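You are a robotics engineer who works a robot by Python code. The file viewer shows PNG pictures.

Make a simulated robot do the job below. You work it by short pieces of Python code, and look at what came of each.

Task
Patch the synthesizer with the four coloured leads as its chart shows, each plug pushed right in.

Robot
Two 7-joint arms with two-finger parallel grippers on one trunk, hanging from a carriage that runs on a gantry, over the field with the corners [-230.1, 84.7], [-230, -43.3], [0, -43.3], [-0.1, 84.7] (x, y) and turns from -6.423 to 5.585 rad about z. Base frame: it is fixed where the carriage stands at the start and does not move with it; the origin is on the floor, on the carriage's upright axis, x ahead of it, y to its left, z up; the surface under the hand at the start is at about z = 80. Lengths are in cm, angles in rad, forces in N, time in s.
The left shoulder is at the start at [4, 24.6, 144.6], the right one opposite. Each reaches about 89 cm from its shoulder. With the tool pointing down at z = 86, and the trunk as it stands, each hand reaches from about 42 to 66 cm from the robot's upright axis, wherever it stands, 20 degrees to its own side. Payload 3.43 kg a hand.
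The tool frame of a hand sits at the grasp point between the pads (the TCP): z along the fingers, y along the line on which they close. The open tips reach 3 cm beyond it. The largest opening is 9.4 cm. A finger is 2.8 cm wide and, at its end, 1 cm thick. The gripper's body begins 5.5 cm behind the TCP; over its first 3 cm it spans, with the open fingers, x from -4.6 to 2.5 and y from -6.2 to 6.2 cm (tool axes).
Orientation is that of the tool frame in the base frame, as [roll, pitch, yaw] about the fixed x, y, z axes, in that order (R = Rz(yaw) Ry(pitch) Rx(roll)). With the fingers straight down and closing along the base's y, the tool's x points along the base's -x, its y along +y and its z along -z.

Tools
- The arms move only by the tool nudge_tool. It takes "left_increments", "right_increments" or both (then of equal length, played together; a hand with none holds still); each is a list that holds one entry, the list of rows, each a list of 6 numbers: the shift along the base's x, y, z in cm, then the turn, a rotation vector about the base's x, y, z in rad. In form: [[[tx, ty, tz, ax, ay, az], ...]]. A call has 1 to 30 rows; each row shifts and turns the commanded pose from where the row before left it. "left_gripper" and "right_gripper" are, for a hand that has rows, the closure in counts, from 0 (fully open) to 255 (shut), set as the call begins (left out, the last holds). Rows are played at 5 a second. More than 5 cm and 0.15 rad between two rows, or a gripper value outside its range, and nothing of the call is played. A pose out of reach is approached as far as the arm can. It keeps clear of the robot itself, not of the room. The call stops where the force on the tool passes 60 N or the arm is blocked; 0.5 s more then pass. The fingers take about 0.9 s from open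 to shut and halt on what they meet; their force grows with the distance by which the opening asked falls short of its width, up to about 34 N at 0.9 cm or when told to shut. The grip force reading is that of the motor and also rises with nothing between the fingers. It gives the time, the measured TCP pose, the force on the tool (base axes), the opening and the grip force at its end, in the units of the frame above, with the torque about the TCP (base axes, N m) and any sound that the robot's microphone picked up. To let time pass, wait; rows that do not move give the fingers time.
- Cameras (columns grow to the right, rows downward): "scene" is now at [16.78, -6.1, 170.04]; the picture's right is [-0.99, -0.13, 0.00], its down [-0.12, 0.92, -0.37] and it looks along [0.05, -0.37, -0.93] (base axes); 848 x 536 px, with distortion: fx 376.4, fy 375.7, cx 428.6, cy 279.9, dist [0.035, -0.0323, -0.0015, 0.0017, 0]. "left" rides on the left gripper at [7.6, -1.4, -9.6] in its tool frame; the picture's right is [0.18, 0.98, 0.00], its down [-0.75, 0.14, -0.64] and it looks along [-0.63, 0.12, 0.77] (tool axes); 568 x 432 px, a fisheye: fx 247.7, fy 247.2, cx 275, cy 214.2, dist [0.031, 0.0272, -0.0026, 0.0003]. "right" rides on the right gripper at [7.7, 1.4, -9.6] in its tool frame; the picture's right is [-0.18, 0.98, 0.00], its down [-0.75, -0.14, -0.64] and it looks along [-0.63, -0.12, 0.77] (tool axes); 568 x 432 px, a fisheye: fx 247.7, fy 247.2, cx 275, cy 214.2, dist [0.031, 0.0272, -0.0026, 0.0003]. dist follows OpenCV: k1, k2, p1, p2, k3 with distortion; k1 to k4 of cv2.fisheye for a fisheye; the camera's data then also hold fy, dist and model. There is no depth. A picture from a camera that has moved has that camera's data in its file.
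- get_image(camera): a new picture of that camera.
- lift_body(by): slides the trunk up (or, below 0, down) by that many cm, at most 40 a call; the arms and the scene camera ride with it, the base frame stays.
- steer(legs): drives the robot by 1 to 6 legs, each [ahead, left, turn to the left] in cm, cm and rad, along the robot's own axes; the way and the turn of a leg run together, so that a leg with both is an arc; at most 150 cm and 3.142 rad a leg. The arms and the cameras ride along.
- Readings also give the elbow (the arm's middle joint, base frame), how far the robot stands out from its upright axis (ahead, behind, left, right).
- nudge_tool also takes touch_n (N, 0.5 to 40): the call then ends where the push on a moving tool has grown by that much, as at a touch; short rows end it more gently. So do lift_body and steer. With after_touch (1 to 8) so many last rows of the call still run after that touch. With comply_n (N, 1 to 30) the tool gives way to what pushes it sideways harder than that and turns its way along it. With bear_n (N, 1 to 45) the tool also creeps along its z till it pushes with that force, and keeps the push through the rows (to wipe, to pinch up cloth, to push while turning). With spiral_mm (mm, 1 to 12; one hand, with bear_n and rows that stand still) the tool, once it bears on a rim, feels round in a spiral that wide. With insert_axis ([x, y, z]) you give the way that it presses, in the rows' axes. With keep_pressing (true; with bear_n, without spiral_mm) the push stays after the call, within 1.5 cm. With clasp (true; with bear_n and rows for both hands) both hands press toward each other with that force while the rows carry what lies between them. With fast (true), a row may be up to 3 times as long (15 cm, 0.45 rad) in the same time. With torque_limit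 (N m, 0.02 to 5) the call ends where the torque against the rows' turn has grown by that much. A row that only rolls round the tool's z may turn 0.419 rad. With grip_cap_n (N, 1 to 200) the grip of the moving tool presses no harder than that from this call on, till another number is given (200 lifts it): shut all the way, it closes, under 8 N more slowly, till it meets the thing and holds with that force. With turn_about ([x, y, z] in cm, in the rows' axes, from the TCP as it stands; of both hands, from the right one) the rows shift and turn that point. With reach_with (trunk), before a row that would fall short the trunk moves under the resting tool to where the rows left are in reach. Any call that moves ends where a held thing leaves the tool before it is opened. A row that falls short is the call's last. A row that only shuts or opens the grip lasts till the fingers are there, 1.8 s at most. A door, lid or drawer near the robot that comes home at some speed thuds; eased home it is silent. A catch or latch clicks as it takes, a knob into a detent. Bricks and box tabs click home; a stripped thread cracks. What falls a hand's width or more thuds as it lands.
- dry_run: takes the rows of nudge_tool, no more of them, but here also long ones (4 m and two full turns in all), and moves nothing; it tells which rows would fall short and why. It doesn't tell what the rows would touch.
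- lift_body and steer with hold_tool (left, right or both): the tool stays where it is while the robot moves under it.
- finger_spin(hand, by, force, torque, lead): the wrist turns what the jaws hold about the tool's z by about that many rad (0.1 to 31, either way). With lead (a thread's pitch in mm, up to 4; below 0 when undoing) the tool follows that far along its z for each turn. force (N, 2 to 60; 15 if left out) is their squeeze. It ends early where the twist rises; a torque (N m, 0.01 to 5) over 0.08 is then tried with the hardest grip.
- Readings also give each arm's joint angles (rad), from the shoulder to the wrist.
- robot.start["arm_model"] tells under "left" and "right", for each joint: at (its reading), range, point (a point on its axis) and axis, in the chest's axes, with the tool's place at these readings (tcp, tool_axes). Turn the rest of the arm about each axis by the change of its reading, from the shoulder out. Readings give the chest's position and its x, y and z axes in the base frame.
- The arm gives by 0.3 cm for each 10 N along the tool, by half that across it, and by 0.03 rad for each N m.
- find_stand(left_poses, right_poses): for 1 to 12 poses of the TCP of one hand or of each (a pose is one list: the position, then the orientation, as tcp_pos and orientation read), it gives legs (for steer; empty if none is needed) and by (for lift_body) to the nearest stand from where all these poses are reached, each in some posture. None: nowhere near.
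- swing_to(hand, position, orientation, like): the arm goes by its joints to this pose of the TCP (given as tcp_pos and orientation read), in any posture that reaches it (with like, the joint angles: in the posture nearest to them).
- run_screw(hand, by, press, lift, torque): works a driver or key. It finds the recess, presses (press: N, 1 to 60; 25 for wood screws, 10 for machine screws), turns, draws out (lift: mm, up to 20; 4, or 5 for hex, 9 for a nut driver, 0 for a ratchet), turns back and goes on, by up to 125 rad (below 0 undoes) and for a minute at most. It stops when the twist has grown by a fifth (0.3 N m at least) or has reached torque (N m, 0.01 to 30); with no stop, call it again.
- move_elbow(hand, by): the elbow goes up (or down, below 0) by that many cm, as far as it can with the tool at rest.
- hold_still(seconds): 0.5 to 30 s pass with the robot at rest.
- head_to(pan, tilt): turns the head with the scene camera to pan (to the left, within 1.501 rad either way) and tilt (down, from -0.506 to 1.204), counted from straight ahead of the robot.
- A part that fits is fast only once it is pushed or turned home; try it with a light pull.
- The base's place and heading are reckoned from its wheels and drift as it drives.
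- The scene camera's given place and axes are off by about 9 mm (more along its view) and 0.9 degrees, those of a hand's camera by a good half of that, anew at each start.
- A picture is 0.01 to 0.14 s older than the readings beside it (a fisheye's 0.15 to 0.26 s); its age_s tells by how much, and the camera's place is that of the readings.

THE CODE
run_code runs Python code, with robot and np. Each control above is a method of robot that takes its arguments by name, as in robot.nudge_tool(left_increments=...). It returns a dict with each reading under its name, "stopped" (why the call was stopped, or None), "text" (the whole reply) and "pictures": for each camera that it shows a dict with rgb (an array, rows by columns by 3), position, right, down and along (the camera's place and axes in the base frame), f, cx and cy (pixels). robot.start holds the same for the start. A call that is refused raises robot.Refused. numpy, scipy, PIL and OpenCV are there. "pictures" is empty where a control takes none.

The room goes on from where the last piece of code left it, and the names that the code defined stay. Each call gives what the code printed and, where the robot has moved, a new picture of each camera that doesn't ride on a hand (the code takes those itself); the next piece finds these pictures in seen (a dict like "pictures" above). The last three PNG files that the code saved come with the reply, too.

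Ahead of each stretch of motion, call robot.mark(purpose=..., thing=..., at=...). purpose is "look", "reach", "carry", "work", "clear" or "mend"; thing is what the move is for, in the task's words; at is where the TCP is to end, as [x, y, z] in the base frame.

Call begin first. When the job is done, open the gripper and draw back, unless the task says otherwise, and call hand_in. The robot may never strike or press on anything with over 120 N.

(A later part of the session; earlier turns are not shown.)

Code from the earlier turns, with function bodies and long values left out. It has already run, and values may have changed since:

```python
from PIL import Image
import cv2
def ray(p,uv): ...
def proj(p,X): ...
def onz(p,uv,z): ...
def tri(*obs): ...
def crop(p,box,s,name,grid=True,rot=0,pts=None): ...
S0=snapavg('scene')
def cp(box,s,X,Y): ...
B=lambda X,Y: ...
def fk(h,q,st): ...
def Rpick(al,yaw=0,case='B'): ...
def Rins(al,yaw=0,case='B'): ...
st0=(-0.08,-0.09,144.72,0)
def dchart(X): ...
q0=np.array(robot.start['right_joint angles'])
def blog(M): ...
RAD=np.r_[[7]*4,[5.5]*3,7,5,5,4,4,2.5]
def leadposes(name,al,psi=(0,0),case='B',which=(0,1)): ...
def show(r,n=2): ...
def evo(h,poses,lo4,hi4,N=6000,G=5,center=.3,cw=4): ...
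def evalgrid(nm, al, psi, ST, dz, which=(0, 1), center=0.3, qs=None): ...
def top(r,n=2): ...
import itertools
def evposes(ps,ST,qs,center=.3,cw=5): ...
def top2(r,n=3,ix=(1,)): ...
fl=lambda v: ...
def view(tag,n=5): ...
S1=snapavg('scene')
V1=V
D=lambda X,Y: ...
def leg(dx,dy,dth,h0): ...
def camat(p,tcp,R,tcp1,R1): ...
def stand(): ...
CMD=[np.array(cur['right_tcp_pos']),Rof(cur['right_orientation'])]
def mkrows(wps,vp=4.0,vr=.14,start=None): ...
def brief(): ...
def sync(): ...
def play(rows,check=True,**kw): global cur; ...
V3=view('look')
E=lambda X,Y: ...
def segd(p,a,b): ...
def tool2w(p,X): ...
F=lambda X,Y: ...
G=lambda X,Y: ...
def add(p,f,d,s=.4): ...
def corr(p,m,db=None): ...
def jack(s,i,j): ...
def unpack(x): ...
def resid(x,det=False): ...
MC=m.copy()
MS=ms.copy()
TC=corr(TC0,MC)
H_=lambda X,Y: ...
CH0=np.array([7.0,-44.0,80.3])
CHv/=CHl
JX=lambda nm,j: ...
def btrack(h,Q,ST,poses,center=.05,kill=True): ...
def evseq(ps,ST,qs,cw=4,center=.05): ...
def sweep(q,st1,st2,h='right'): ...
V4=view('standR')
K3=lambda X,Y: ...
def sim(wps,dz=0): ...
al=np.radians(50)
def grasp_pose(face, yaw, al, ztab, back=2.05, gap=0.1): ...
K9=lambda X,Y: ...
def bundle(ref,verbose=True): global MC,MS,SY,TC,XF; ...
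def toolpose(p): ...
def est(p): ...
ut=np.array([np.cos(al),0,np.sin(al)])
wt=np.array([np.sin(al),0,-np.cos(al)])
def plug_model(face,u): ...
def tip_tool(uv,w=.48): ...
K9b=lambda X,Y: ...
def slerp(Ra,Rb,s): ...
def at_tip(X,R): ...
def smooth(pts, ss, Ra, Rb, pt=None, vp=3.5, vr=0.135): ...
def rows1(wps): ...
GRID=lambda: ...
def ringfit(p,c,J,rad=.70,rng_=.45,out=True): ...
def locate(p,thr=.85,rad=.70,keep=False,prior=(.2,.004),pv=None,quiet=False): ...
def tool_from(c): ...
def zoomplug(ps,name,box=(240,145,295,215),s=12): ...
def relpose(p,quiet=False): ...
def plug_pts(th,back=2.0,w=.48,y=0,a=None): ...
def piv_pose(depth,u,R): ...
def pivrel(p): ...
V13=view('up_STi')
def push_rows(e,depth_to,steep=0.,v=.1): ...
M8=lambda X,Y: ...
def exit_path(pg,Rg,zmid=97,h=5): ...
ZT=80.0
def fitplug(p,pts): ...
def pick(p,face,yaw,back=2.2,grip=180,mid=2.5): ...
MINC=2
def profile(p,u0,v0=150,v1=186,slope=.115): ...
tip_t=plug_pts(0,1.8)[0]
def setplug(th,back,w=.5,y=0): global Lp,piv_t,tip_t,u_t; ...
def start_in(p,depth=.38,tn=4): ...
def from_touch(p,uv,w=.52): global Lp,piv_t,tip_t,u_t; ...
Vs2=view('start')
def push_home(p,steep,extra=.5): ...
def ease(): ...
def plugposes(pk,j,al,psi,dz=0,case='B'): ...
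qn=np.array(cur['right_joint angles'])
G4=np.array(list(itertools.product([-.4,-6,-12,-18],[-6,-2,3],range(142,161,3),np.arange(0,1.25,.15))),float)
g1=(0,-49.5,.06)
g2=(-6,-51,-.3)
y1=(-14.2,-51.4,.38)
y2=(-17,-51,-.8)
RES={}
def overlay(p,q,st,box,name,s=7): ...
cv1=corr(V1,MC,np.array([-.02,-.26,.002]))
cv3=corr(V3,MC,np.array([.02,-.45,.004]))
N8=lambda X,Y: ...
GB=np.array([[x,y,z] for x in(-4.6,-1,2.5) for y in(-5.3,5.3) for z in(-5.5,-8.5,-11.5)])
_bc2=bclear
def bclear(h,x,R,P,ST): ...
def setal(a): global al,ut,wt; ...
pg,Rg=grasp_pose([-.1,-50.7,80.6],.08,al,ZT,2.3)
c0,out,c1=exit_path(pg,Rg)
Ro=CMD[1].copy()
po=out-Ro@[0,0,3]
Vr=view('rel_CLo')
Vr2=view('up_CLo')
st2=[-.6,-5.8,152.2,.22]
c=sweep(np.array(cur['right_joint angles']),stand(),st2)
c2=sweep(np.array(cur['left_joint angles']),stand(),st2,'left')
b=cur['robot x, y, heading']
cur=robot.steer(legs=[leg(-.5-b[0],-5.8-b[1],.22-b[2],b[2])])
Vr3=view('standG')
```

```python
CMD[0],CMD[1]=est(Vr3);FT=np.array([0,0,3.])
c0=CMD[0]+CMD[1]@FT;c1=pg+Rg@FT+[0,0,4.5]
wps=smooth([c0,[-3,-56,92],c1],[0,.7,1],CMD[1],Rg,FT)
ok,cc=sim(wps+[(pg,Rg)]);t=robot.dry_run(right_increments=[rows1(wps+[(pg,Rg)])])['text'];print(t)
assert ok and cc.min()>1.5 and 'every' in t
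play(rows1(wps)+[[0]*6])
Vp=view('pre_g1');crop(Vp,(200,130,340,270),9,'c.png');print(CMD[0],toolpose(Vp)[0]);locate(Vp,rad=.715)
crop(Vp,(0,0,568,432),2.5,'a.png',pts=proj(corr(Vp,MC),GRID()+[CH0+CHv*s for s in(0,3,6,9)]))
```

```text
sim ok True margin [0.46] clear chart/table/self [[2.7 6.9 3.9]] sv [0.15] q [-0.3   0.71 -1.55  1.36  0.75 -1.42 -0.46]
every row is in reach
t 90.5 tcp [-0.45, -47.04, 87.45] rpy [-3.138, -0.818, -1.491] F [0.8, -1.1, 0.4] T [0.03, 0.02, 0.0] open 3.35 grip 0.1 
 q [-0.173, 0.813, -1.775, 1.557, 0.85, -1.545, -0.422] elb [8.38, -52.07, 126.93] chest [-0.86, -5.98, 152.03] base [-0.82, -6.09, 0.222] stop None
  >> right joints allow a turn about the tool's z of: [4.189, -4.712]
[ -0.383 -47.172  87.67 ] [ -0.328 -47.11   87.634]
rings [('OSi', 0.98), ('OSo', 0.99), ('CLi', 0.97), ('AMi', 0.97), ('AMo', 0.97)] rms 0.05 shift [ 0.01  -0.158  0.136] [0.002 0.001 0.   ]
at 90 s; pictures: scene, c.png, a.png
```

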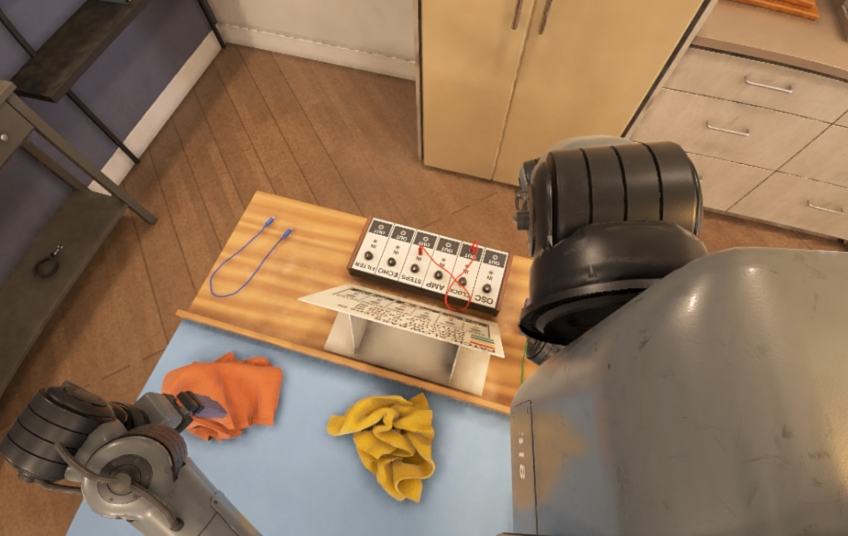

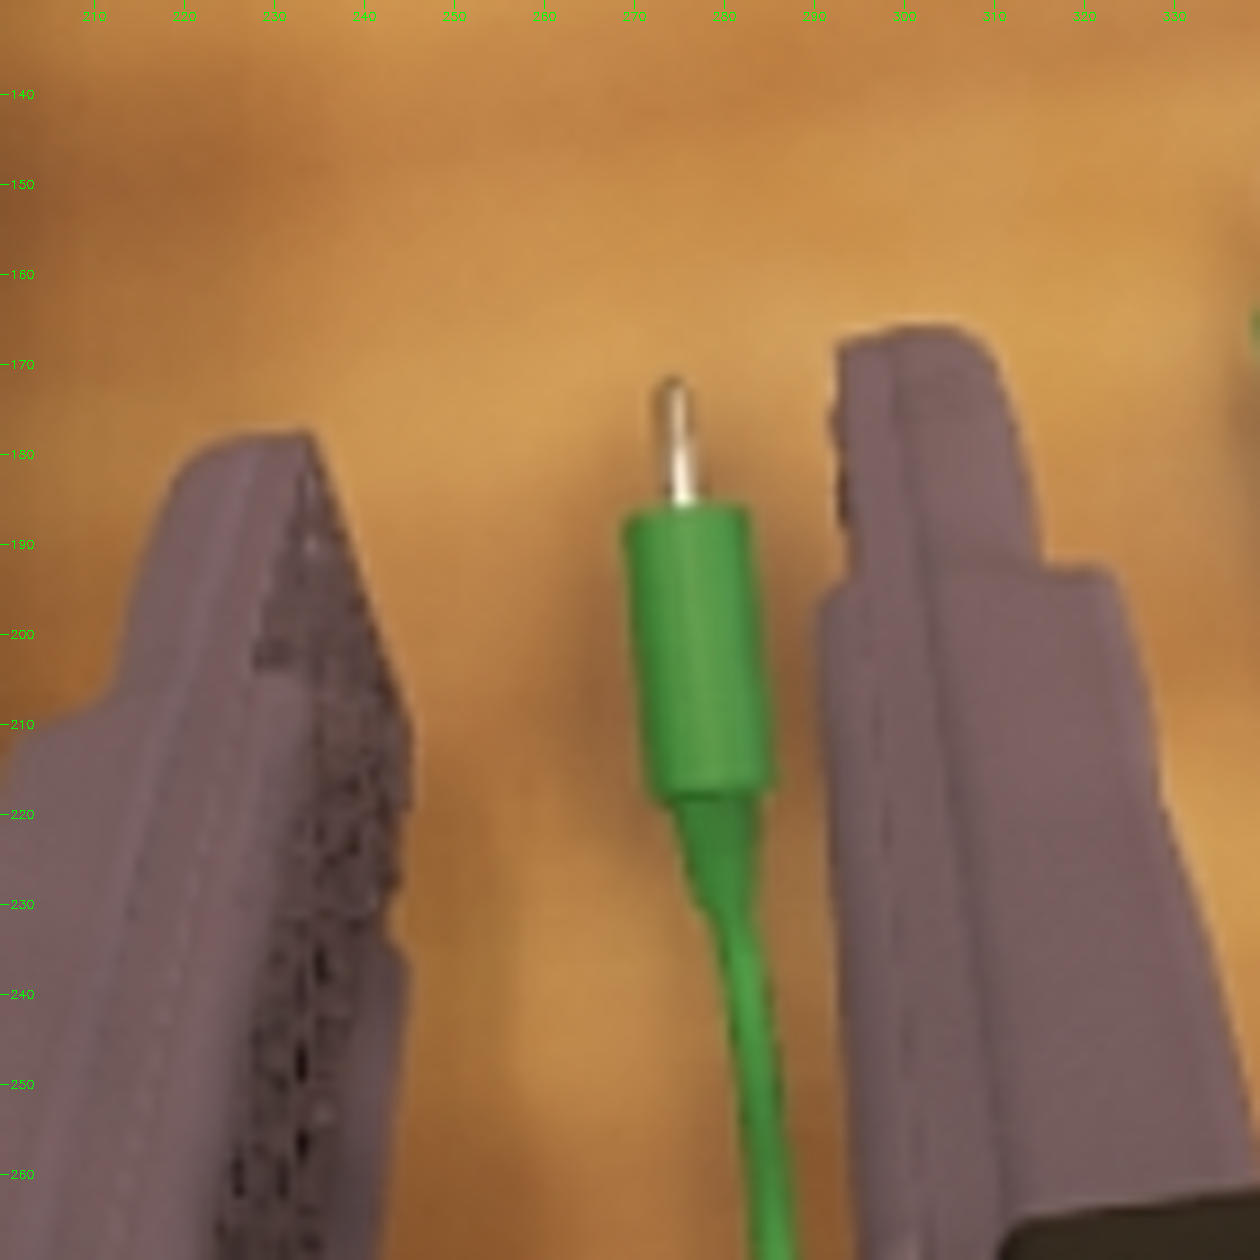

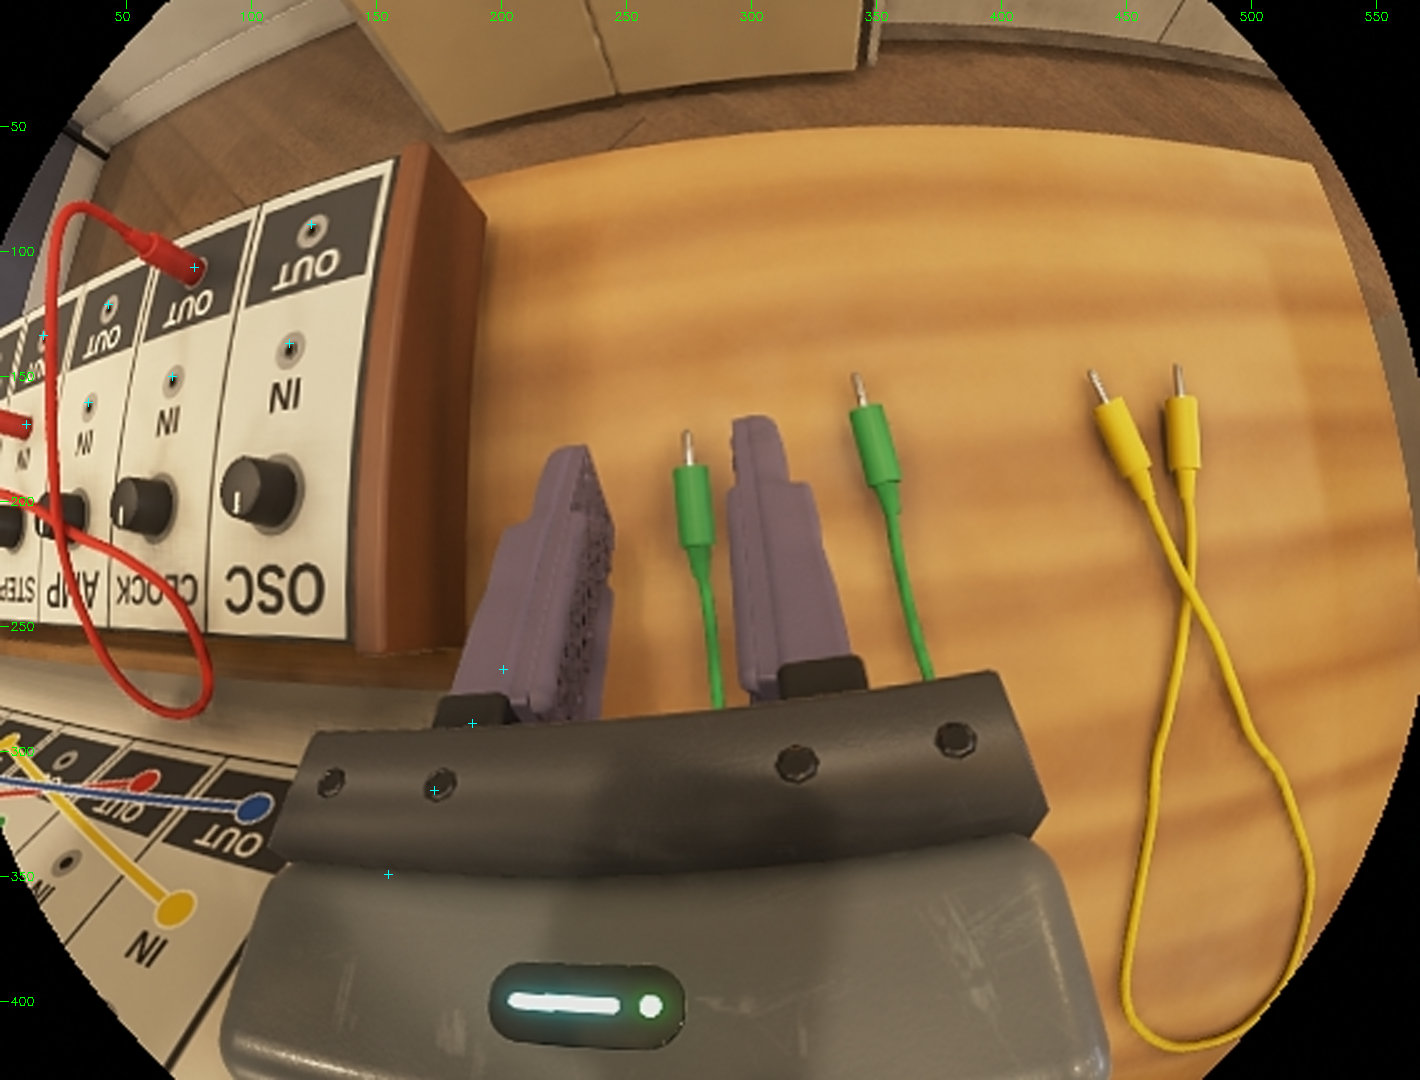

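```python
def descend(p,face,yaw,back=2.3,grip=180,mid=2.5,side=0):
    CMD[0],CMD[1]=toolpose(p)
    pg,Rg=grasp_pose(face,yaw,al,ZT,back=back,gap=0);pg=pg+side*Rg[:,1]
    ok,cc=sim([(pg,Rg)]);assert ok and cc.min()>MINC
    rows=mkrows([(pg+[0,0,mid],Rg,2),(pg+[0,0,.4],Rg,1.1),(pg+[0,0,-.7],Rg,.08)])+[[0,0,.08,0,0,0]]
    play(rows,touch_n=3,after_touch=1,right_gripper=grip)
    Va=view('at',4);CMD[0],CMD[1]=est(Va);print('over planned',CMD[0]-pg)
    f_t=np.array([-1.4,0,3])+2.15*ut+.65*wt
    crop(Va,(200,130,340,270),9,'c.png',pts=proj(TC,plug_model(f_t,ut)));return Va
MINC=1.5;Vpg1=Vp
face,yaw=fitplug(Vp,{'tip':K9b(672,377),'fl':K9b(622,519),'fr':K9b(750,505),'rl':K9b(649,802),'rr':K9b(777,789)})
Va=descend(Vp,face,yaw+.02)
```

```text
plug [ -0.071 -50.624   0.047] res 0.05
sim ok True margin [0.59] clear chart/table/self [[2.5 6.8 6.2]] sv [0.28] q [-0.31  0.71 -1.52  1.36  0.75 -1.42 -0.47]
t 94.7 tcp [-0.51, -47.2, 83.19] rpy [-3.138, -0.815, -1.503] F [-0.2, 0.1, 0.1] T [-0.03, -0.02, -0.02] open 2.77 grip 0.0 
 q [-0.298, 0.719, -1.539, 1.368, 0.723, -1.419, -0.428] elb [5.02, -50.41, 125.77] chest [-0.85, -6.0, 152.03] base [-0.82, -6.08, 0.222] stop None
  >> right joints allow a turn about the tool's z of: [4.887, -4.887]
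  >> a touch in row 12; it went on from row 19
over planned [-0.162 -0.134  0.144]
at 95 s; pictures: scene, c.png
```

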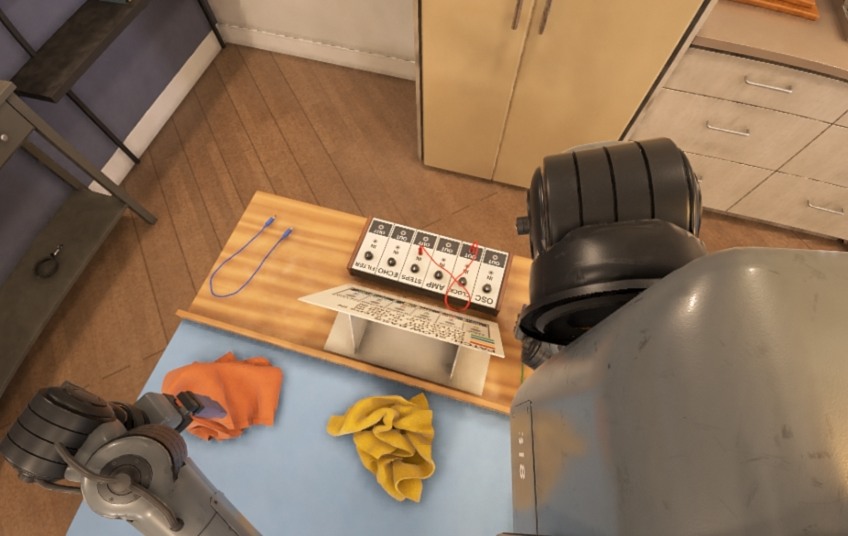

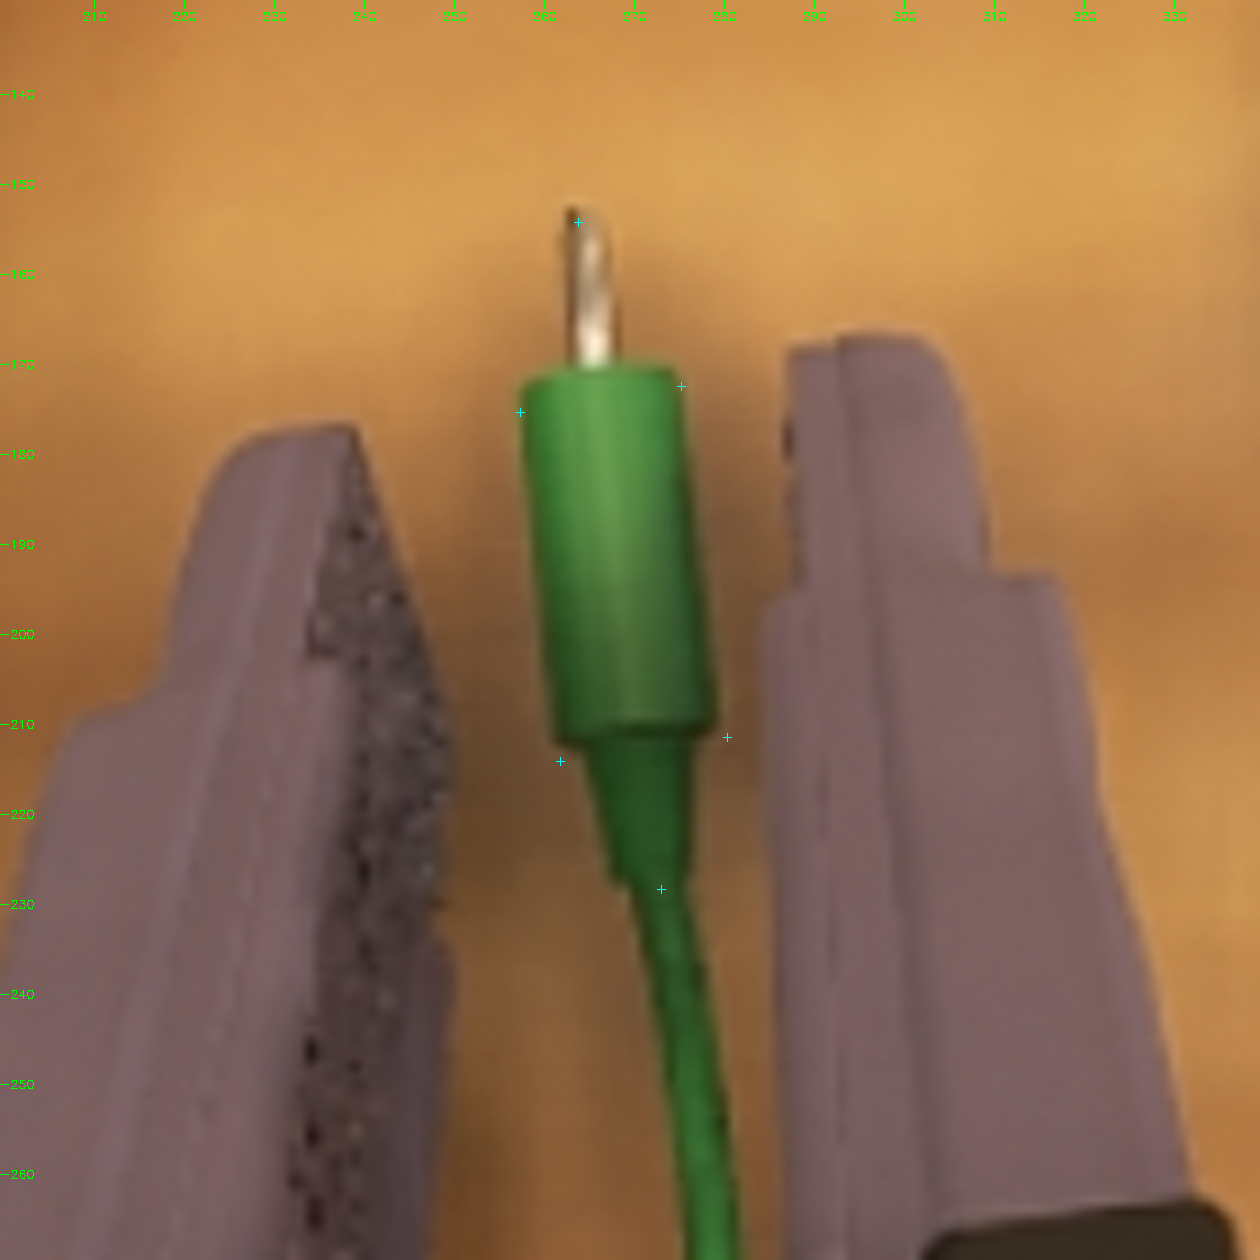

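```python
def close(fwd=0,side=0):
    if abs(fwd)+abs(side)>0: play([fl(np.r_[(CMD[1]@(fwd*ut+[0,side,0]))*[1,1,0],0,0,0])],check=False)
    play([[0]*6],right_gripper=255,check=False);return view('grip')
Vg=close(.3);zoomplug([Va,Vg],'c.png',box=(235,145,295,235),s=11);profile(Vg,264.4)
setplug(0,2.0,.65);Jt=JX('AMP',0);t0_=CMD[0]+CMD[1]@tip_t
for psi in[0,.15,.3]:
    Ri=Rins(al+np.radians(2),psi)
    wps=smooth([t0_,t0_+[-.3,-1,5],[2,-58,94],[12,-58,96.5],[22,-57,95.5],Jt+[0,-.7,5],Jt+[0,0,.8]],[0,.03,.45,.9,1,1,1],CMD[1],Ri)
    R2=Rins(np.radians(60),psi);ex=[(at_tip(Jt-[0,0,1.4],R2),R2)]
    print(psi,len(wps));sim(wps+ex);print(robot.dry_run(right_increments=[rows1(wps+ex)])['text'])
```

```text
t 95.2 tcp [-0.4, -47.47, 83.14] rpy [-3.136, -0.815, -1.503] F [0.3, -1.3, 0.9] T [0.03, 0.02, 0.03] open 2.77 grip 0.1 
 q [-0.302, 0.724, -1.532, 1.368, 0.719, -1.412, -0.428] elb [5.08, -50.47, 125.56] chest [-0.85, -6.01, 152.03] base [-0.82, -6.09, 0.222] stop None
  >> right joints allow a turn about the tool's z of: [4.887, -4.887]
t 96.2 tcp [-0.41, -47.41, 83.11] rpy [3.139, -0.824, -1.499] F [0.1, -0.4, 0.0] T [0.03, -0.03, 0.01] open 1.0 grip 33.9 
 q [-0.3, 0.719, -1.532, 1.365, 0.717, -1.422, -0.429] elb [5.03, -50.12, 125.86] chest [-0.85, -5.99, 152.03] base [-0.82, -6.08, 0.222] stop None
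  >> right joints allow a turn about the tool's z of: [4.887, -4.887]
v [150, 151, 152, 153, 154, 155, 156, 157, 158, 159, 160, 161, 162, 163, 164, 165, 166, 167, 168, 169, 170, 171, 172, 173, 174, 175, 176, 177, 178, 179, 180, 181, 182, 183, 184, 185]
   [206, 206, 206, 206, 207, 207, 206, 193, 160, 180, 169, 168, 171, 176, 184, 192, 205, 205, 194, 182, 173, 178, 195, 220, 185, 128, 93, 92, 90, 91, 89, 86, 83, 80, 79, 77]
   [150, 150, 150, 151, 151, 153, 153, 146, 121, 147, 140, 139, 143, 148, 156, 165, 179, 179, 169, 157, 149, 154, 173, 206, 187, 149, 129, 134, 132, 132, 127, 122, 116, 112, 108, 105]
   [81, 82, 82, 83, 82, 84, 88, 90, 76, 111, 108, 107, 111, 115, 124, 133, 147, 148, 139, 128, 121, 127, 144, 172, 143, 95, 67, 69, 68, 69, 67, 64, 62, 59, 58, 57]
model tip px [264.009 156.251] edge [264.836 173.595]
0 19
sim ok True margin [0.5] clear chart/table/self [[3.  6.3 5.3]] sv [0.13] q [-0.03  1.3  -1.22  1.16 -0.26  0.63  0.11]
every row is in reach
0.15 19
sim ok True margin [0.5] clear chart/table/self [[3.  6.3 5.3]] sv [0.13] q [-0.07  1.24 -1.02  1.1  -0.56  0.61 -0.2 ]
every row is in reach
0.3 20
sim ok True margin [0.5] clear chart/table/self [[3.  6.3 5.3]] sv [0.11] q [-0.06  1.17 -0.86  1.   -0.84  0.54 -0.51]
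every row is in reach
at 96 s; pictures: scene, c.png
```

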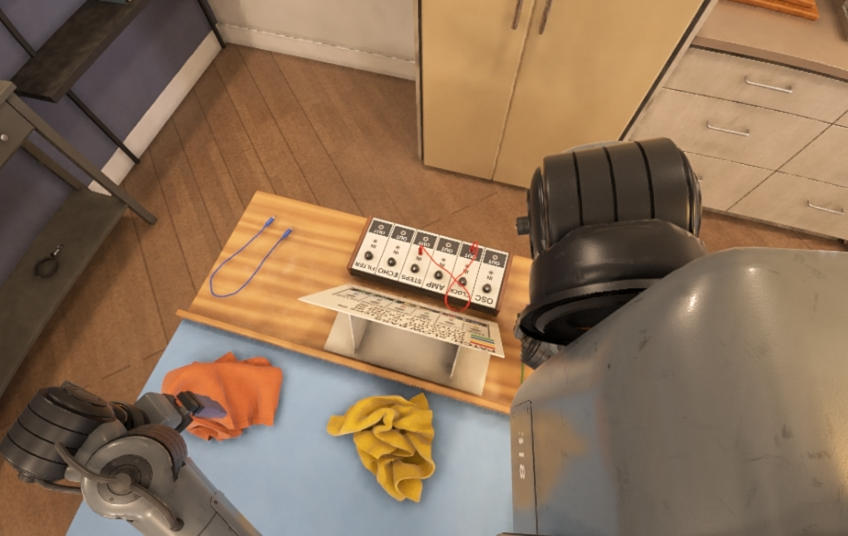

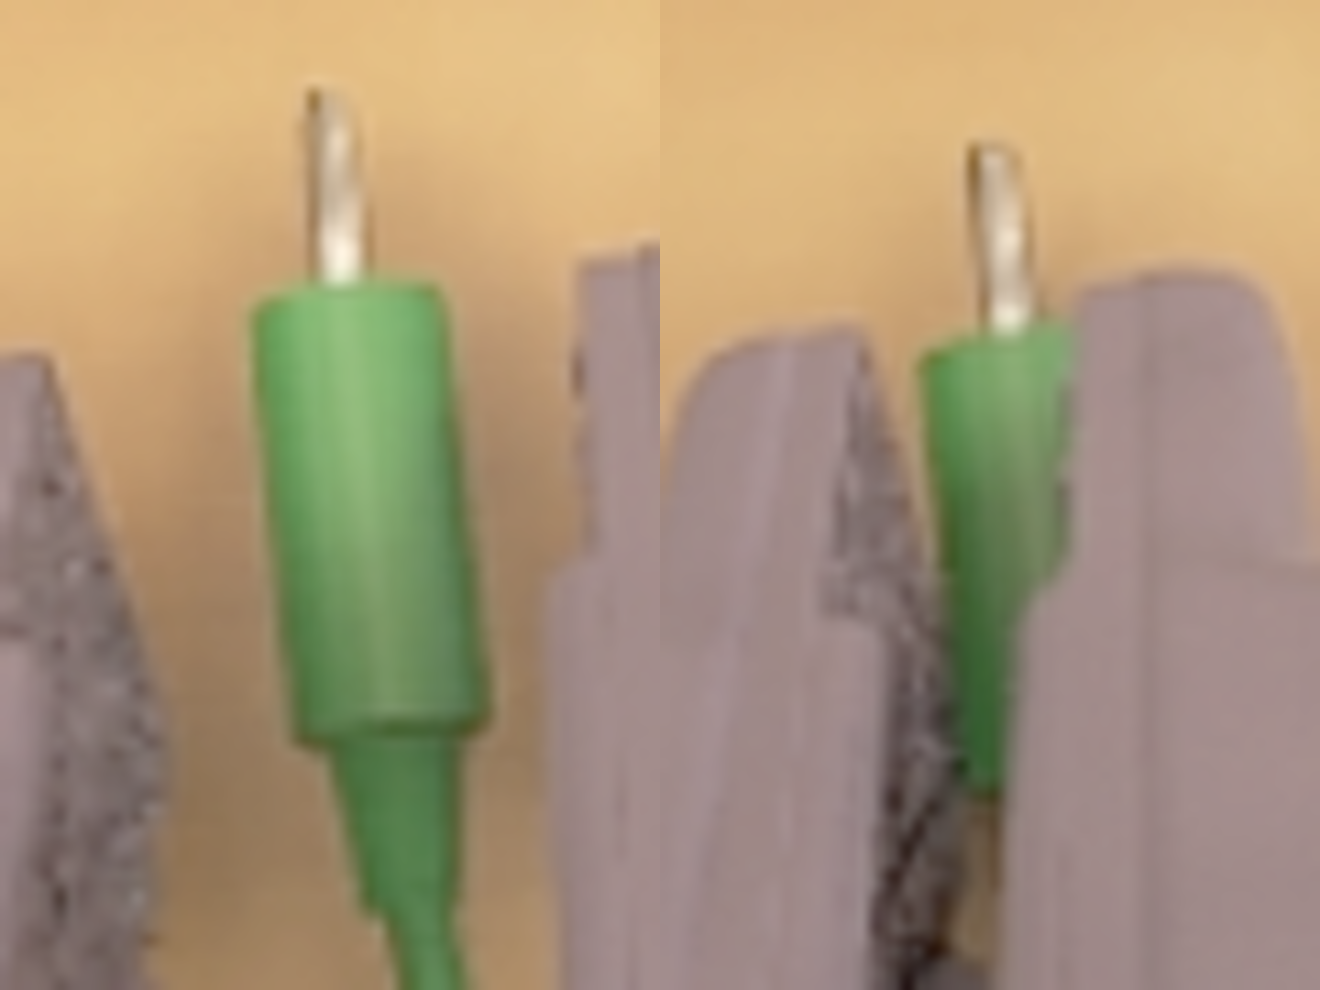

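```python
setplug(0,1.94,.62);Ri=Rins(al+np.radians(1),.1);t0_=CMD[0]+CMD[1]@tip_t
wps=smooth([t0_,t0_+[-.3,-1,5],[2,-58,94],[12,-58,96.5],[22,-57,95.5],Jt+[0,-.7,5],Jt+[0,0,1.3]],[0,.03,.45,.9,1,1,1],CMD[1],Ri,vp=2.8)+[(at_tip(Jt+[0,0,.8],Ri),Ri)]
robot.mark(purpose='carry',thing='green plug to AMP IN',at=fl(at_tip(Jt,Ri)))
play(rows1(wps)+[[0]*6])
def over(tag,u0=264.4):
    Vo=view(tag);d=relpose(Vo)
    crop(Vo,(0,0,568,330),2.8,'a.png',pts=proj(corr(Vo,MC),GRID()),rot=2,grid=False)
    zoomplug([Vg,Vo],'c.png',box=(245,135,285,225),s=13);profile(Vo,u0);return Vo
Vo=over('over_AMi')
```

```text
model tip px [264.191 157.226] edge [265.029 174.619]
t 101.3 tcp [26.29, -57.5, 91.1] rpy [3.138, 0.724, -1.469] F [-0.1, -0.1, -0.2] T [0.02, -0.05, 0.02] open 1.0 grip 34.7 
 q [0.113, 1.201, -1.283, 0.894, -0.513, 0.979, -0.171] elb [17.64, -58.41, 137.22] chest [-0.85, -5.99, 152.03] base [-0.82, -6.08, 0.222] stop None
  >> right joints allow a turn about the tool's z of: [3.84, -4.363]
rings [('OSi', 0.95), ('OSo', 0.99), ('CLi', 0.96), ('AMi', 0.96), ('AMo', 0.99), ('STo', 0.99), ('ECi', 0.96), ('ECo', 0.99), ('FIi', 0.93)] rms 0.19 shift [ 0.074 -0.105  0.044] [-0.003  0.    -0.004]
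tip-jack [0.308 0.172 0.877] axis [ 0.002 -0.024 -1.   ]
v [150, 151, 152, 153, 154, 155, 156, 157, 158, 159, 160, 161, 162, 163, 164, 165, 166, 167, 168, 169, 170, 171, 172, 173, 174, 175, 176, 177, 178, 179, 180, 181, 182, 183, 184, 185]
   [213, 176, 85, 118, 182, 213, 205, 180, 136, 140, 143, 142, 141, 141, 139, 136, 130, 126, 119, 113, 108, 102, 100, 103, 64, 33, 23, 23, 22, 21, 20, 18, 17, 17, 15, 15]
   [193, 158, 69, 101, 163, 193, 185, 160, 116, 121, 124, 123, 122, 122, 121, 118, 112, 108, 102, 97, 91, 86, 85, 93, 62, 41, 37, 38, 37, 35, 33, 31, 29, 28, 27, 26]
   [157, 127, 42, 75, 134, 160, 150, 126, 85, 91, 94, 94, 93, 93, 93, 91, 85, 83, 78, 73, 69, 64, 63, 71, 40, 18, 13, 14, 14, 13, 12, 11, 10, 9, 8, 8]
at 101 s; pictures: scene, a.png, c.png
```

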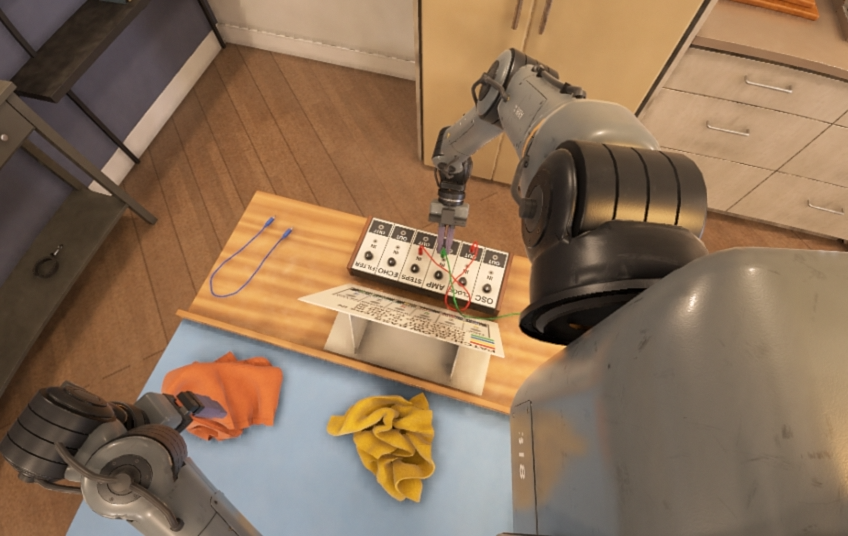

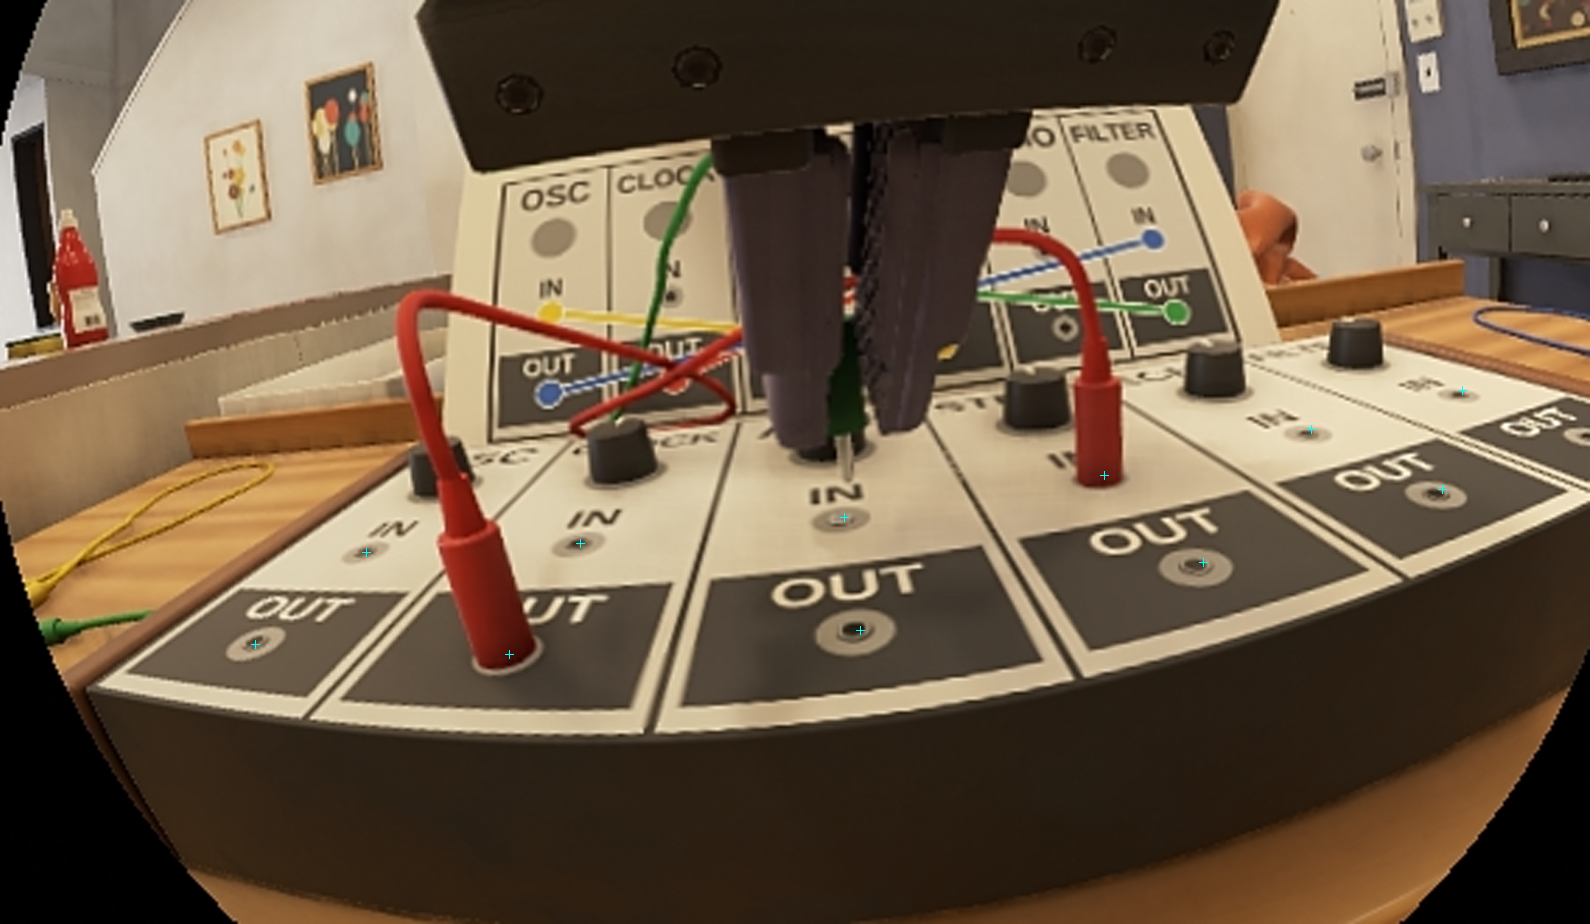

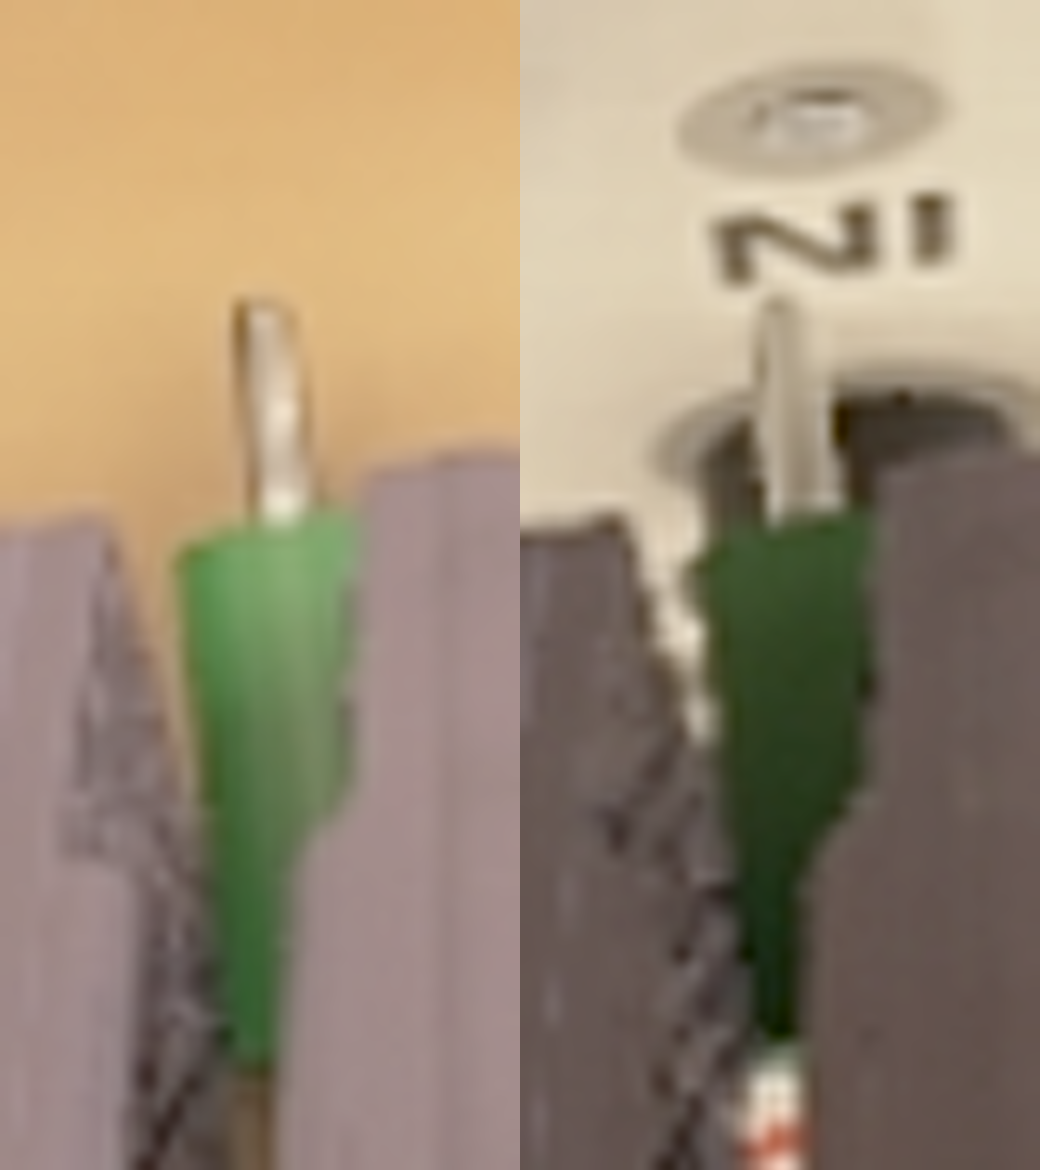

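```python
def start_in(p,depth=.38,tn=4):
    t,R=tool_from(locate(p,rad=.715,quiet=True));d=t+R@tip_t-Jt;uw=R@u_t;P0=CMD[0]-d;print('tip-jack',d,'axis',uw)
    play(mkrows([(P0-.33*uw,CMD[1],.35)])+[[0]*6])
    V=view('near',3);t,R=tool_from(locate(V,rad=.715,quiet=True));d=t+R@tip_t-Jt;P0=CMD[0]-d;print('tip-jack',d)
    play(mkrows([(P0-.15*uw,CMD[1],.15),(P0+depth*uw,CMD[1],.12)])+[[0]*6],touch_n=tn)
    V=view('start');t,R=tool_from(locate(V,rad=.715,quiet=True));d=t+R@tip_t-Jt;print('tip-jack now',d)
    crop(V,(210,130,330,230),8,'a.png',rot=2,grid=False);return V,d
robot.mark(purpose='work',thing='green plug into AMP IN',at=fl(at_tip(Jt-[0,0,1.4],Ri)))
Vs,d=start_in(Vo)
```

```text
tip-jack [0.308 0.172 0.877] axis [ 0.002 -0.024 -1.   ]
t 102.1 tcp [25.91, -57.71, 90.4] rpy [3.141, 0.726, -1.47] F [0.6, 0.3, -0.8] T [0.0, 0.02, 0.01] open 1.0 grip 33.8 
 q [0.115, 1.178, -1.297, 0.855, -0.506, 0.995, -0.178] elb [17.78, -58.23, 136.41] chest [-0.86, -5.99, 152.03] base [-0.82, -6.08, 0.222] stop None
  >> right joints allow a turn about the tool's z of: [3.84, -4.363]
tip-jack [0.013 0.021 0.383]
t 103.9 tcp [25.99, -57.76, 90.1] rpy [3.141, 0.731, -1.47] F [-0.3, 0.2, -0.3] T [0.04, -0.04, 0.01] open 1.0 grip 34.2 
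 q [0.129, 1.157, -1.314, 0.82, -0.506, 1.012, -0.183] elb [17.79, -57.64, 135.66] chest [-0.85, -5.99, 152.03] base [-0.82, -6.08, 0.222] stop stopped in row 7 (right hand): the force on the tool changed by as much as was asked; the commanded pose now lies on the row's line, as far along as the tool got
  >> right joints allow a turn about the tool's z of: [3.84, -4.189]
  >> stopped in row 7 (right hand): the force on the tool changed by as much as was asked; the commanded pose now lies on the row's line, as far along as the tool got
tip-jack now [-0.023 -0.032 -0.131]
at 104 s; pictures: scene, a.png
```

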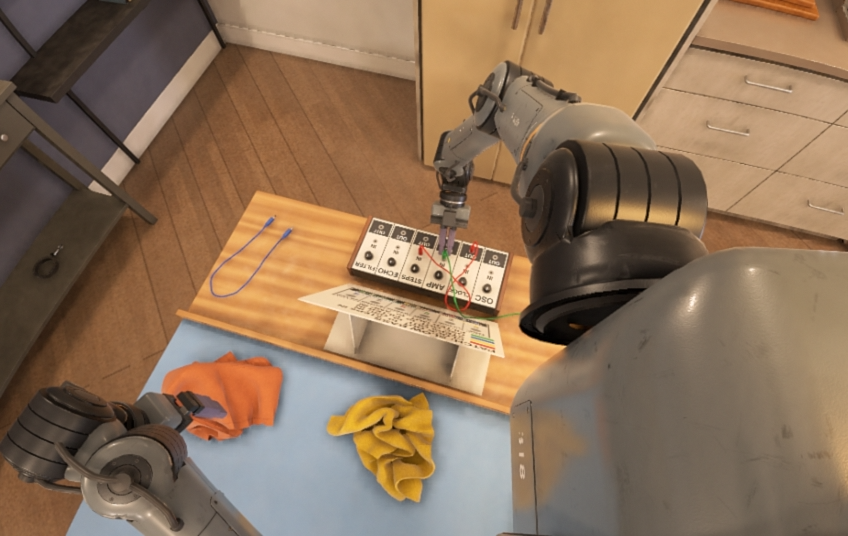

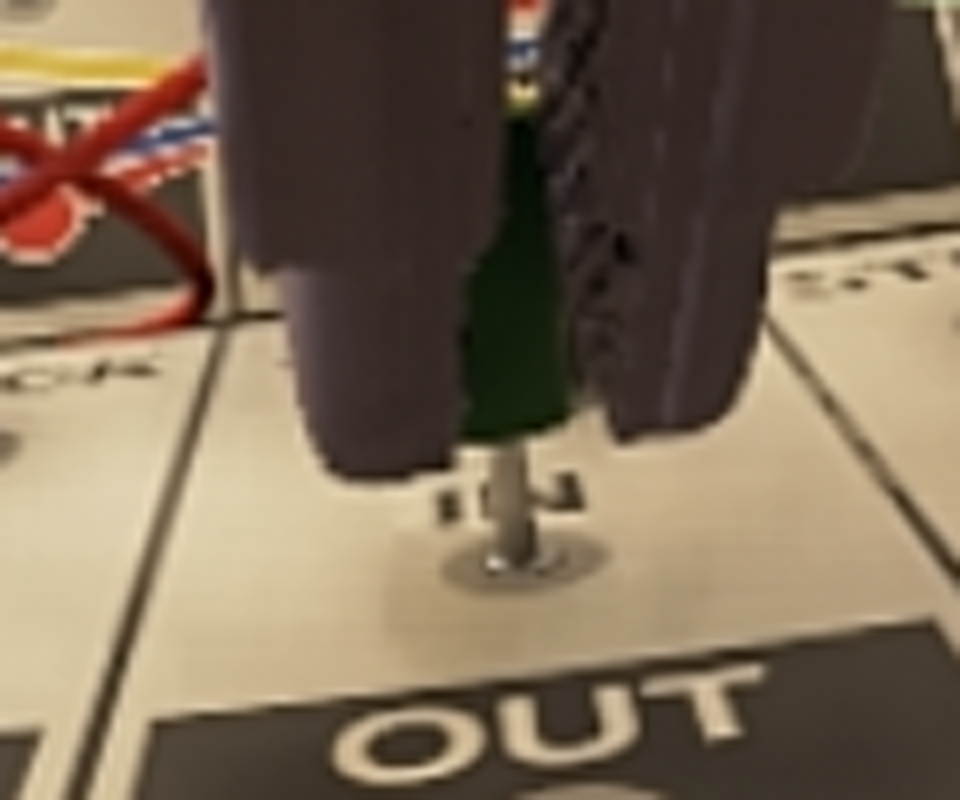

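```python
def zoomj(ps,Js,name):
    ims=[]
    for p,J in zip(ps,Js):
        c=locate(p,rad=.715,quiet=True);u=proj(c,J);x0,y0=int(u[0])-14,int(u[1])-9;s=19
        im=(255*(p['rgb'][y0:y0+30,x0:x0+29]/255.)**.8).astype(np.uint8);im=np.ascontiguousarray(cv2.resize(im,None,fx=s,fy=s,interpolation=cv2.INTER_CUBIC))
        for q in proj(c,[J+.175*np.array([np.cos(a),np.sin(a),0]) for a in np.linspace(0,6.28,17)]):cv2.circle(im,(int((q[0]-x0+.5)*s),int((q[1]-y0+.5)*s)),1,(0,255,255),-1)
        ims.append(im[::-1,::-1])
    Image.fromarray(np.hstack(ims)).save(name)
zoomj([V13,Vs2,Vs],[JX('STEPS',0),JX('CLOCK',1),Jt],'a.png')
```

```text
at 104 s; pictures: a.png
```

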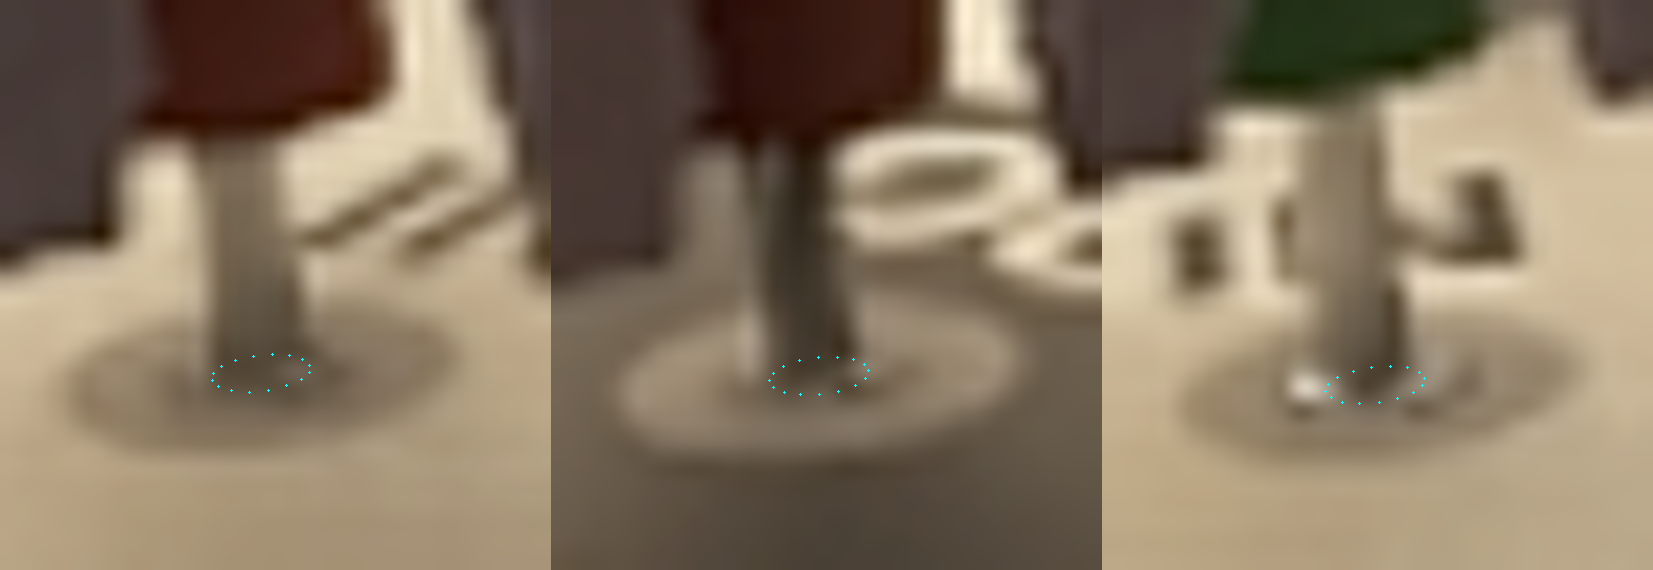

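```python
P0=CMD[0]-d
play(mkrows([(P0+[0,0,-.65],CMD[1],.12)])+[[0]*6],touch_n=9)
Vs=view('start');d=relpose(Vs,True)
if d[2]<-.35:
    Vh,heard=push_home(Vs,10)
    if heard: Vh=ease()
    crop(Vh,(210,130,330,230),8,'a.png',rot=2,grid=False)
    crop(Vh,(400,20,568,220),6,'b.png',rot=0,grid=True)
```

```text
t 105.3 tcp [25.93, -57.71, 89.6] rpy [-3.14, 0.733, -1.47] F [0.7, 1.7, 2.6] T [0.11, -0.01, 0.0] open 1.0 grip 34.4 
 q [0.141, 1.136, -1.333, 0.785, -0.504, 1.03, -0.188] elb [17.99, -57.28, 135.55] chest [-0.84, -5.98, 152.03] base [-0.82, -6.08, 0.222] stop None
  >> right joints allow a turn about the tool's z of: [3.665, -4.189]
tip-jack [ 0.008  0.004 -0.44 ] axis [ 0.005 -0.015 -1.   ]
pivot-jack [-0.008  0.055  2.9  ]
finger corner over the face 0.34
t 108.8 tcp [25.96, -57.5, 89.11] rpy [-3.141, 0.56, -1.467] F [1.1, -0.8, 0.6] T [-0.05, -0.04, -0.04] open 1.02 grip 33.9 
 q [0.021, 1.241, -1.192, 1.04, -0.438, 0.719, -0.101] elb [16.75, -59.21, 138.45] chest [-0.84, -6.0, 152.01] base [-0.82, -6.09, 0.222] stop stopped in row 15 (right hand): the force on the tool changed by as much as was asked; the commanded pose now lies on the row's line, as far along as the tool got
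  >> right joints allow a turn about the tool's z of: [4.189, -3.665]
  >> heard: snap
  >> stopped in row 15 (right hand): the force on the tool changed by as much as was asked; the commanded pose now lies on the row's line, as far along as the tool got
pivot-jack [ 0.006 -0.002  1.924]
gap -0.015558368870346673
t 109.9 tcp [25.95, -57.48, 89.15] rpy [-3.135, 0.547, -1.464] F [2.5, 0.3, -4.3] T [-0.08, -0.12, -0.07] open 1.02 grip 34.0 
 q [0.005, 1.25, -1.182, 1.061, -0.422, 0.698, -0.091] elb [16.61, -59.57, 138.73] chest [-0.84, -5.98, 152.02] base [-0.82, -6.08, 0.222] stop None
  >> right joints allow a turn about the tool's z of: [4.014, -3.665]
mean [1.86, -0.34, -3.95]
pivot-jack [-0.006  0.02   1.926]
gap -0.014305413004040535
at 110 s; pictures: scene, a.png, b.png
```

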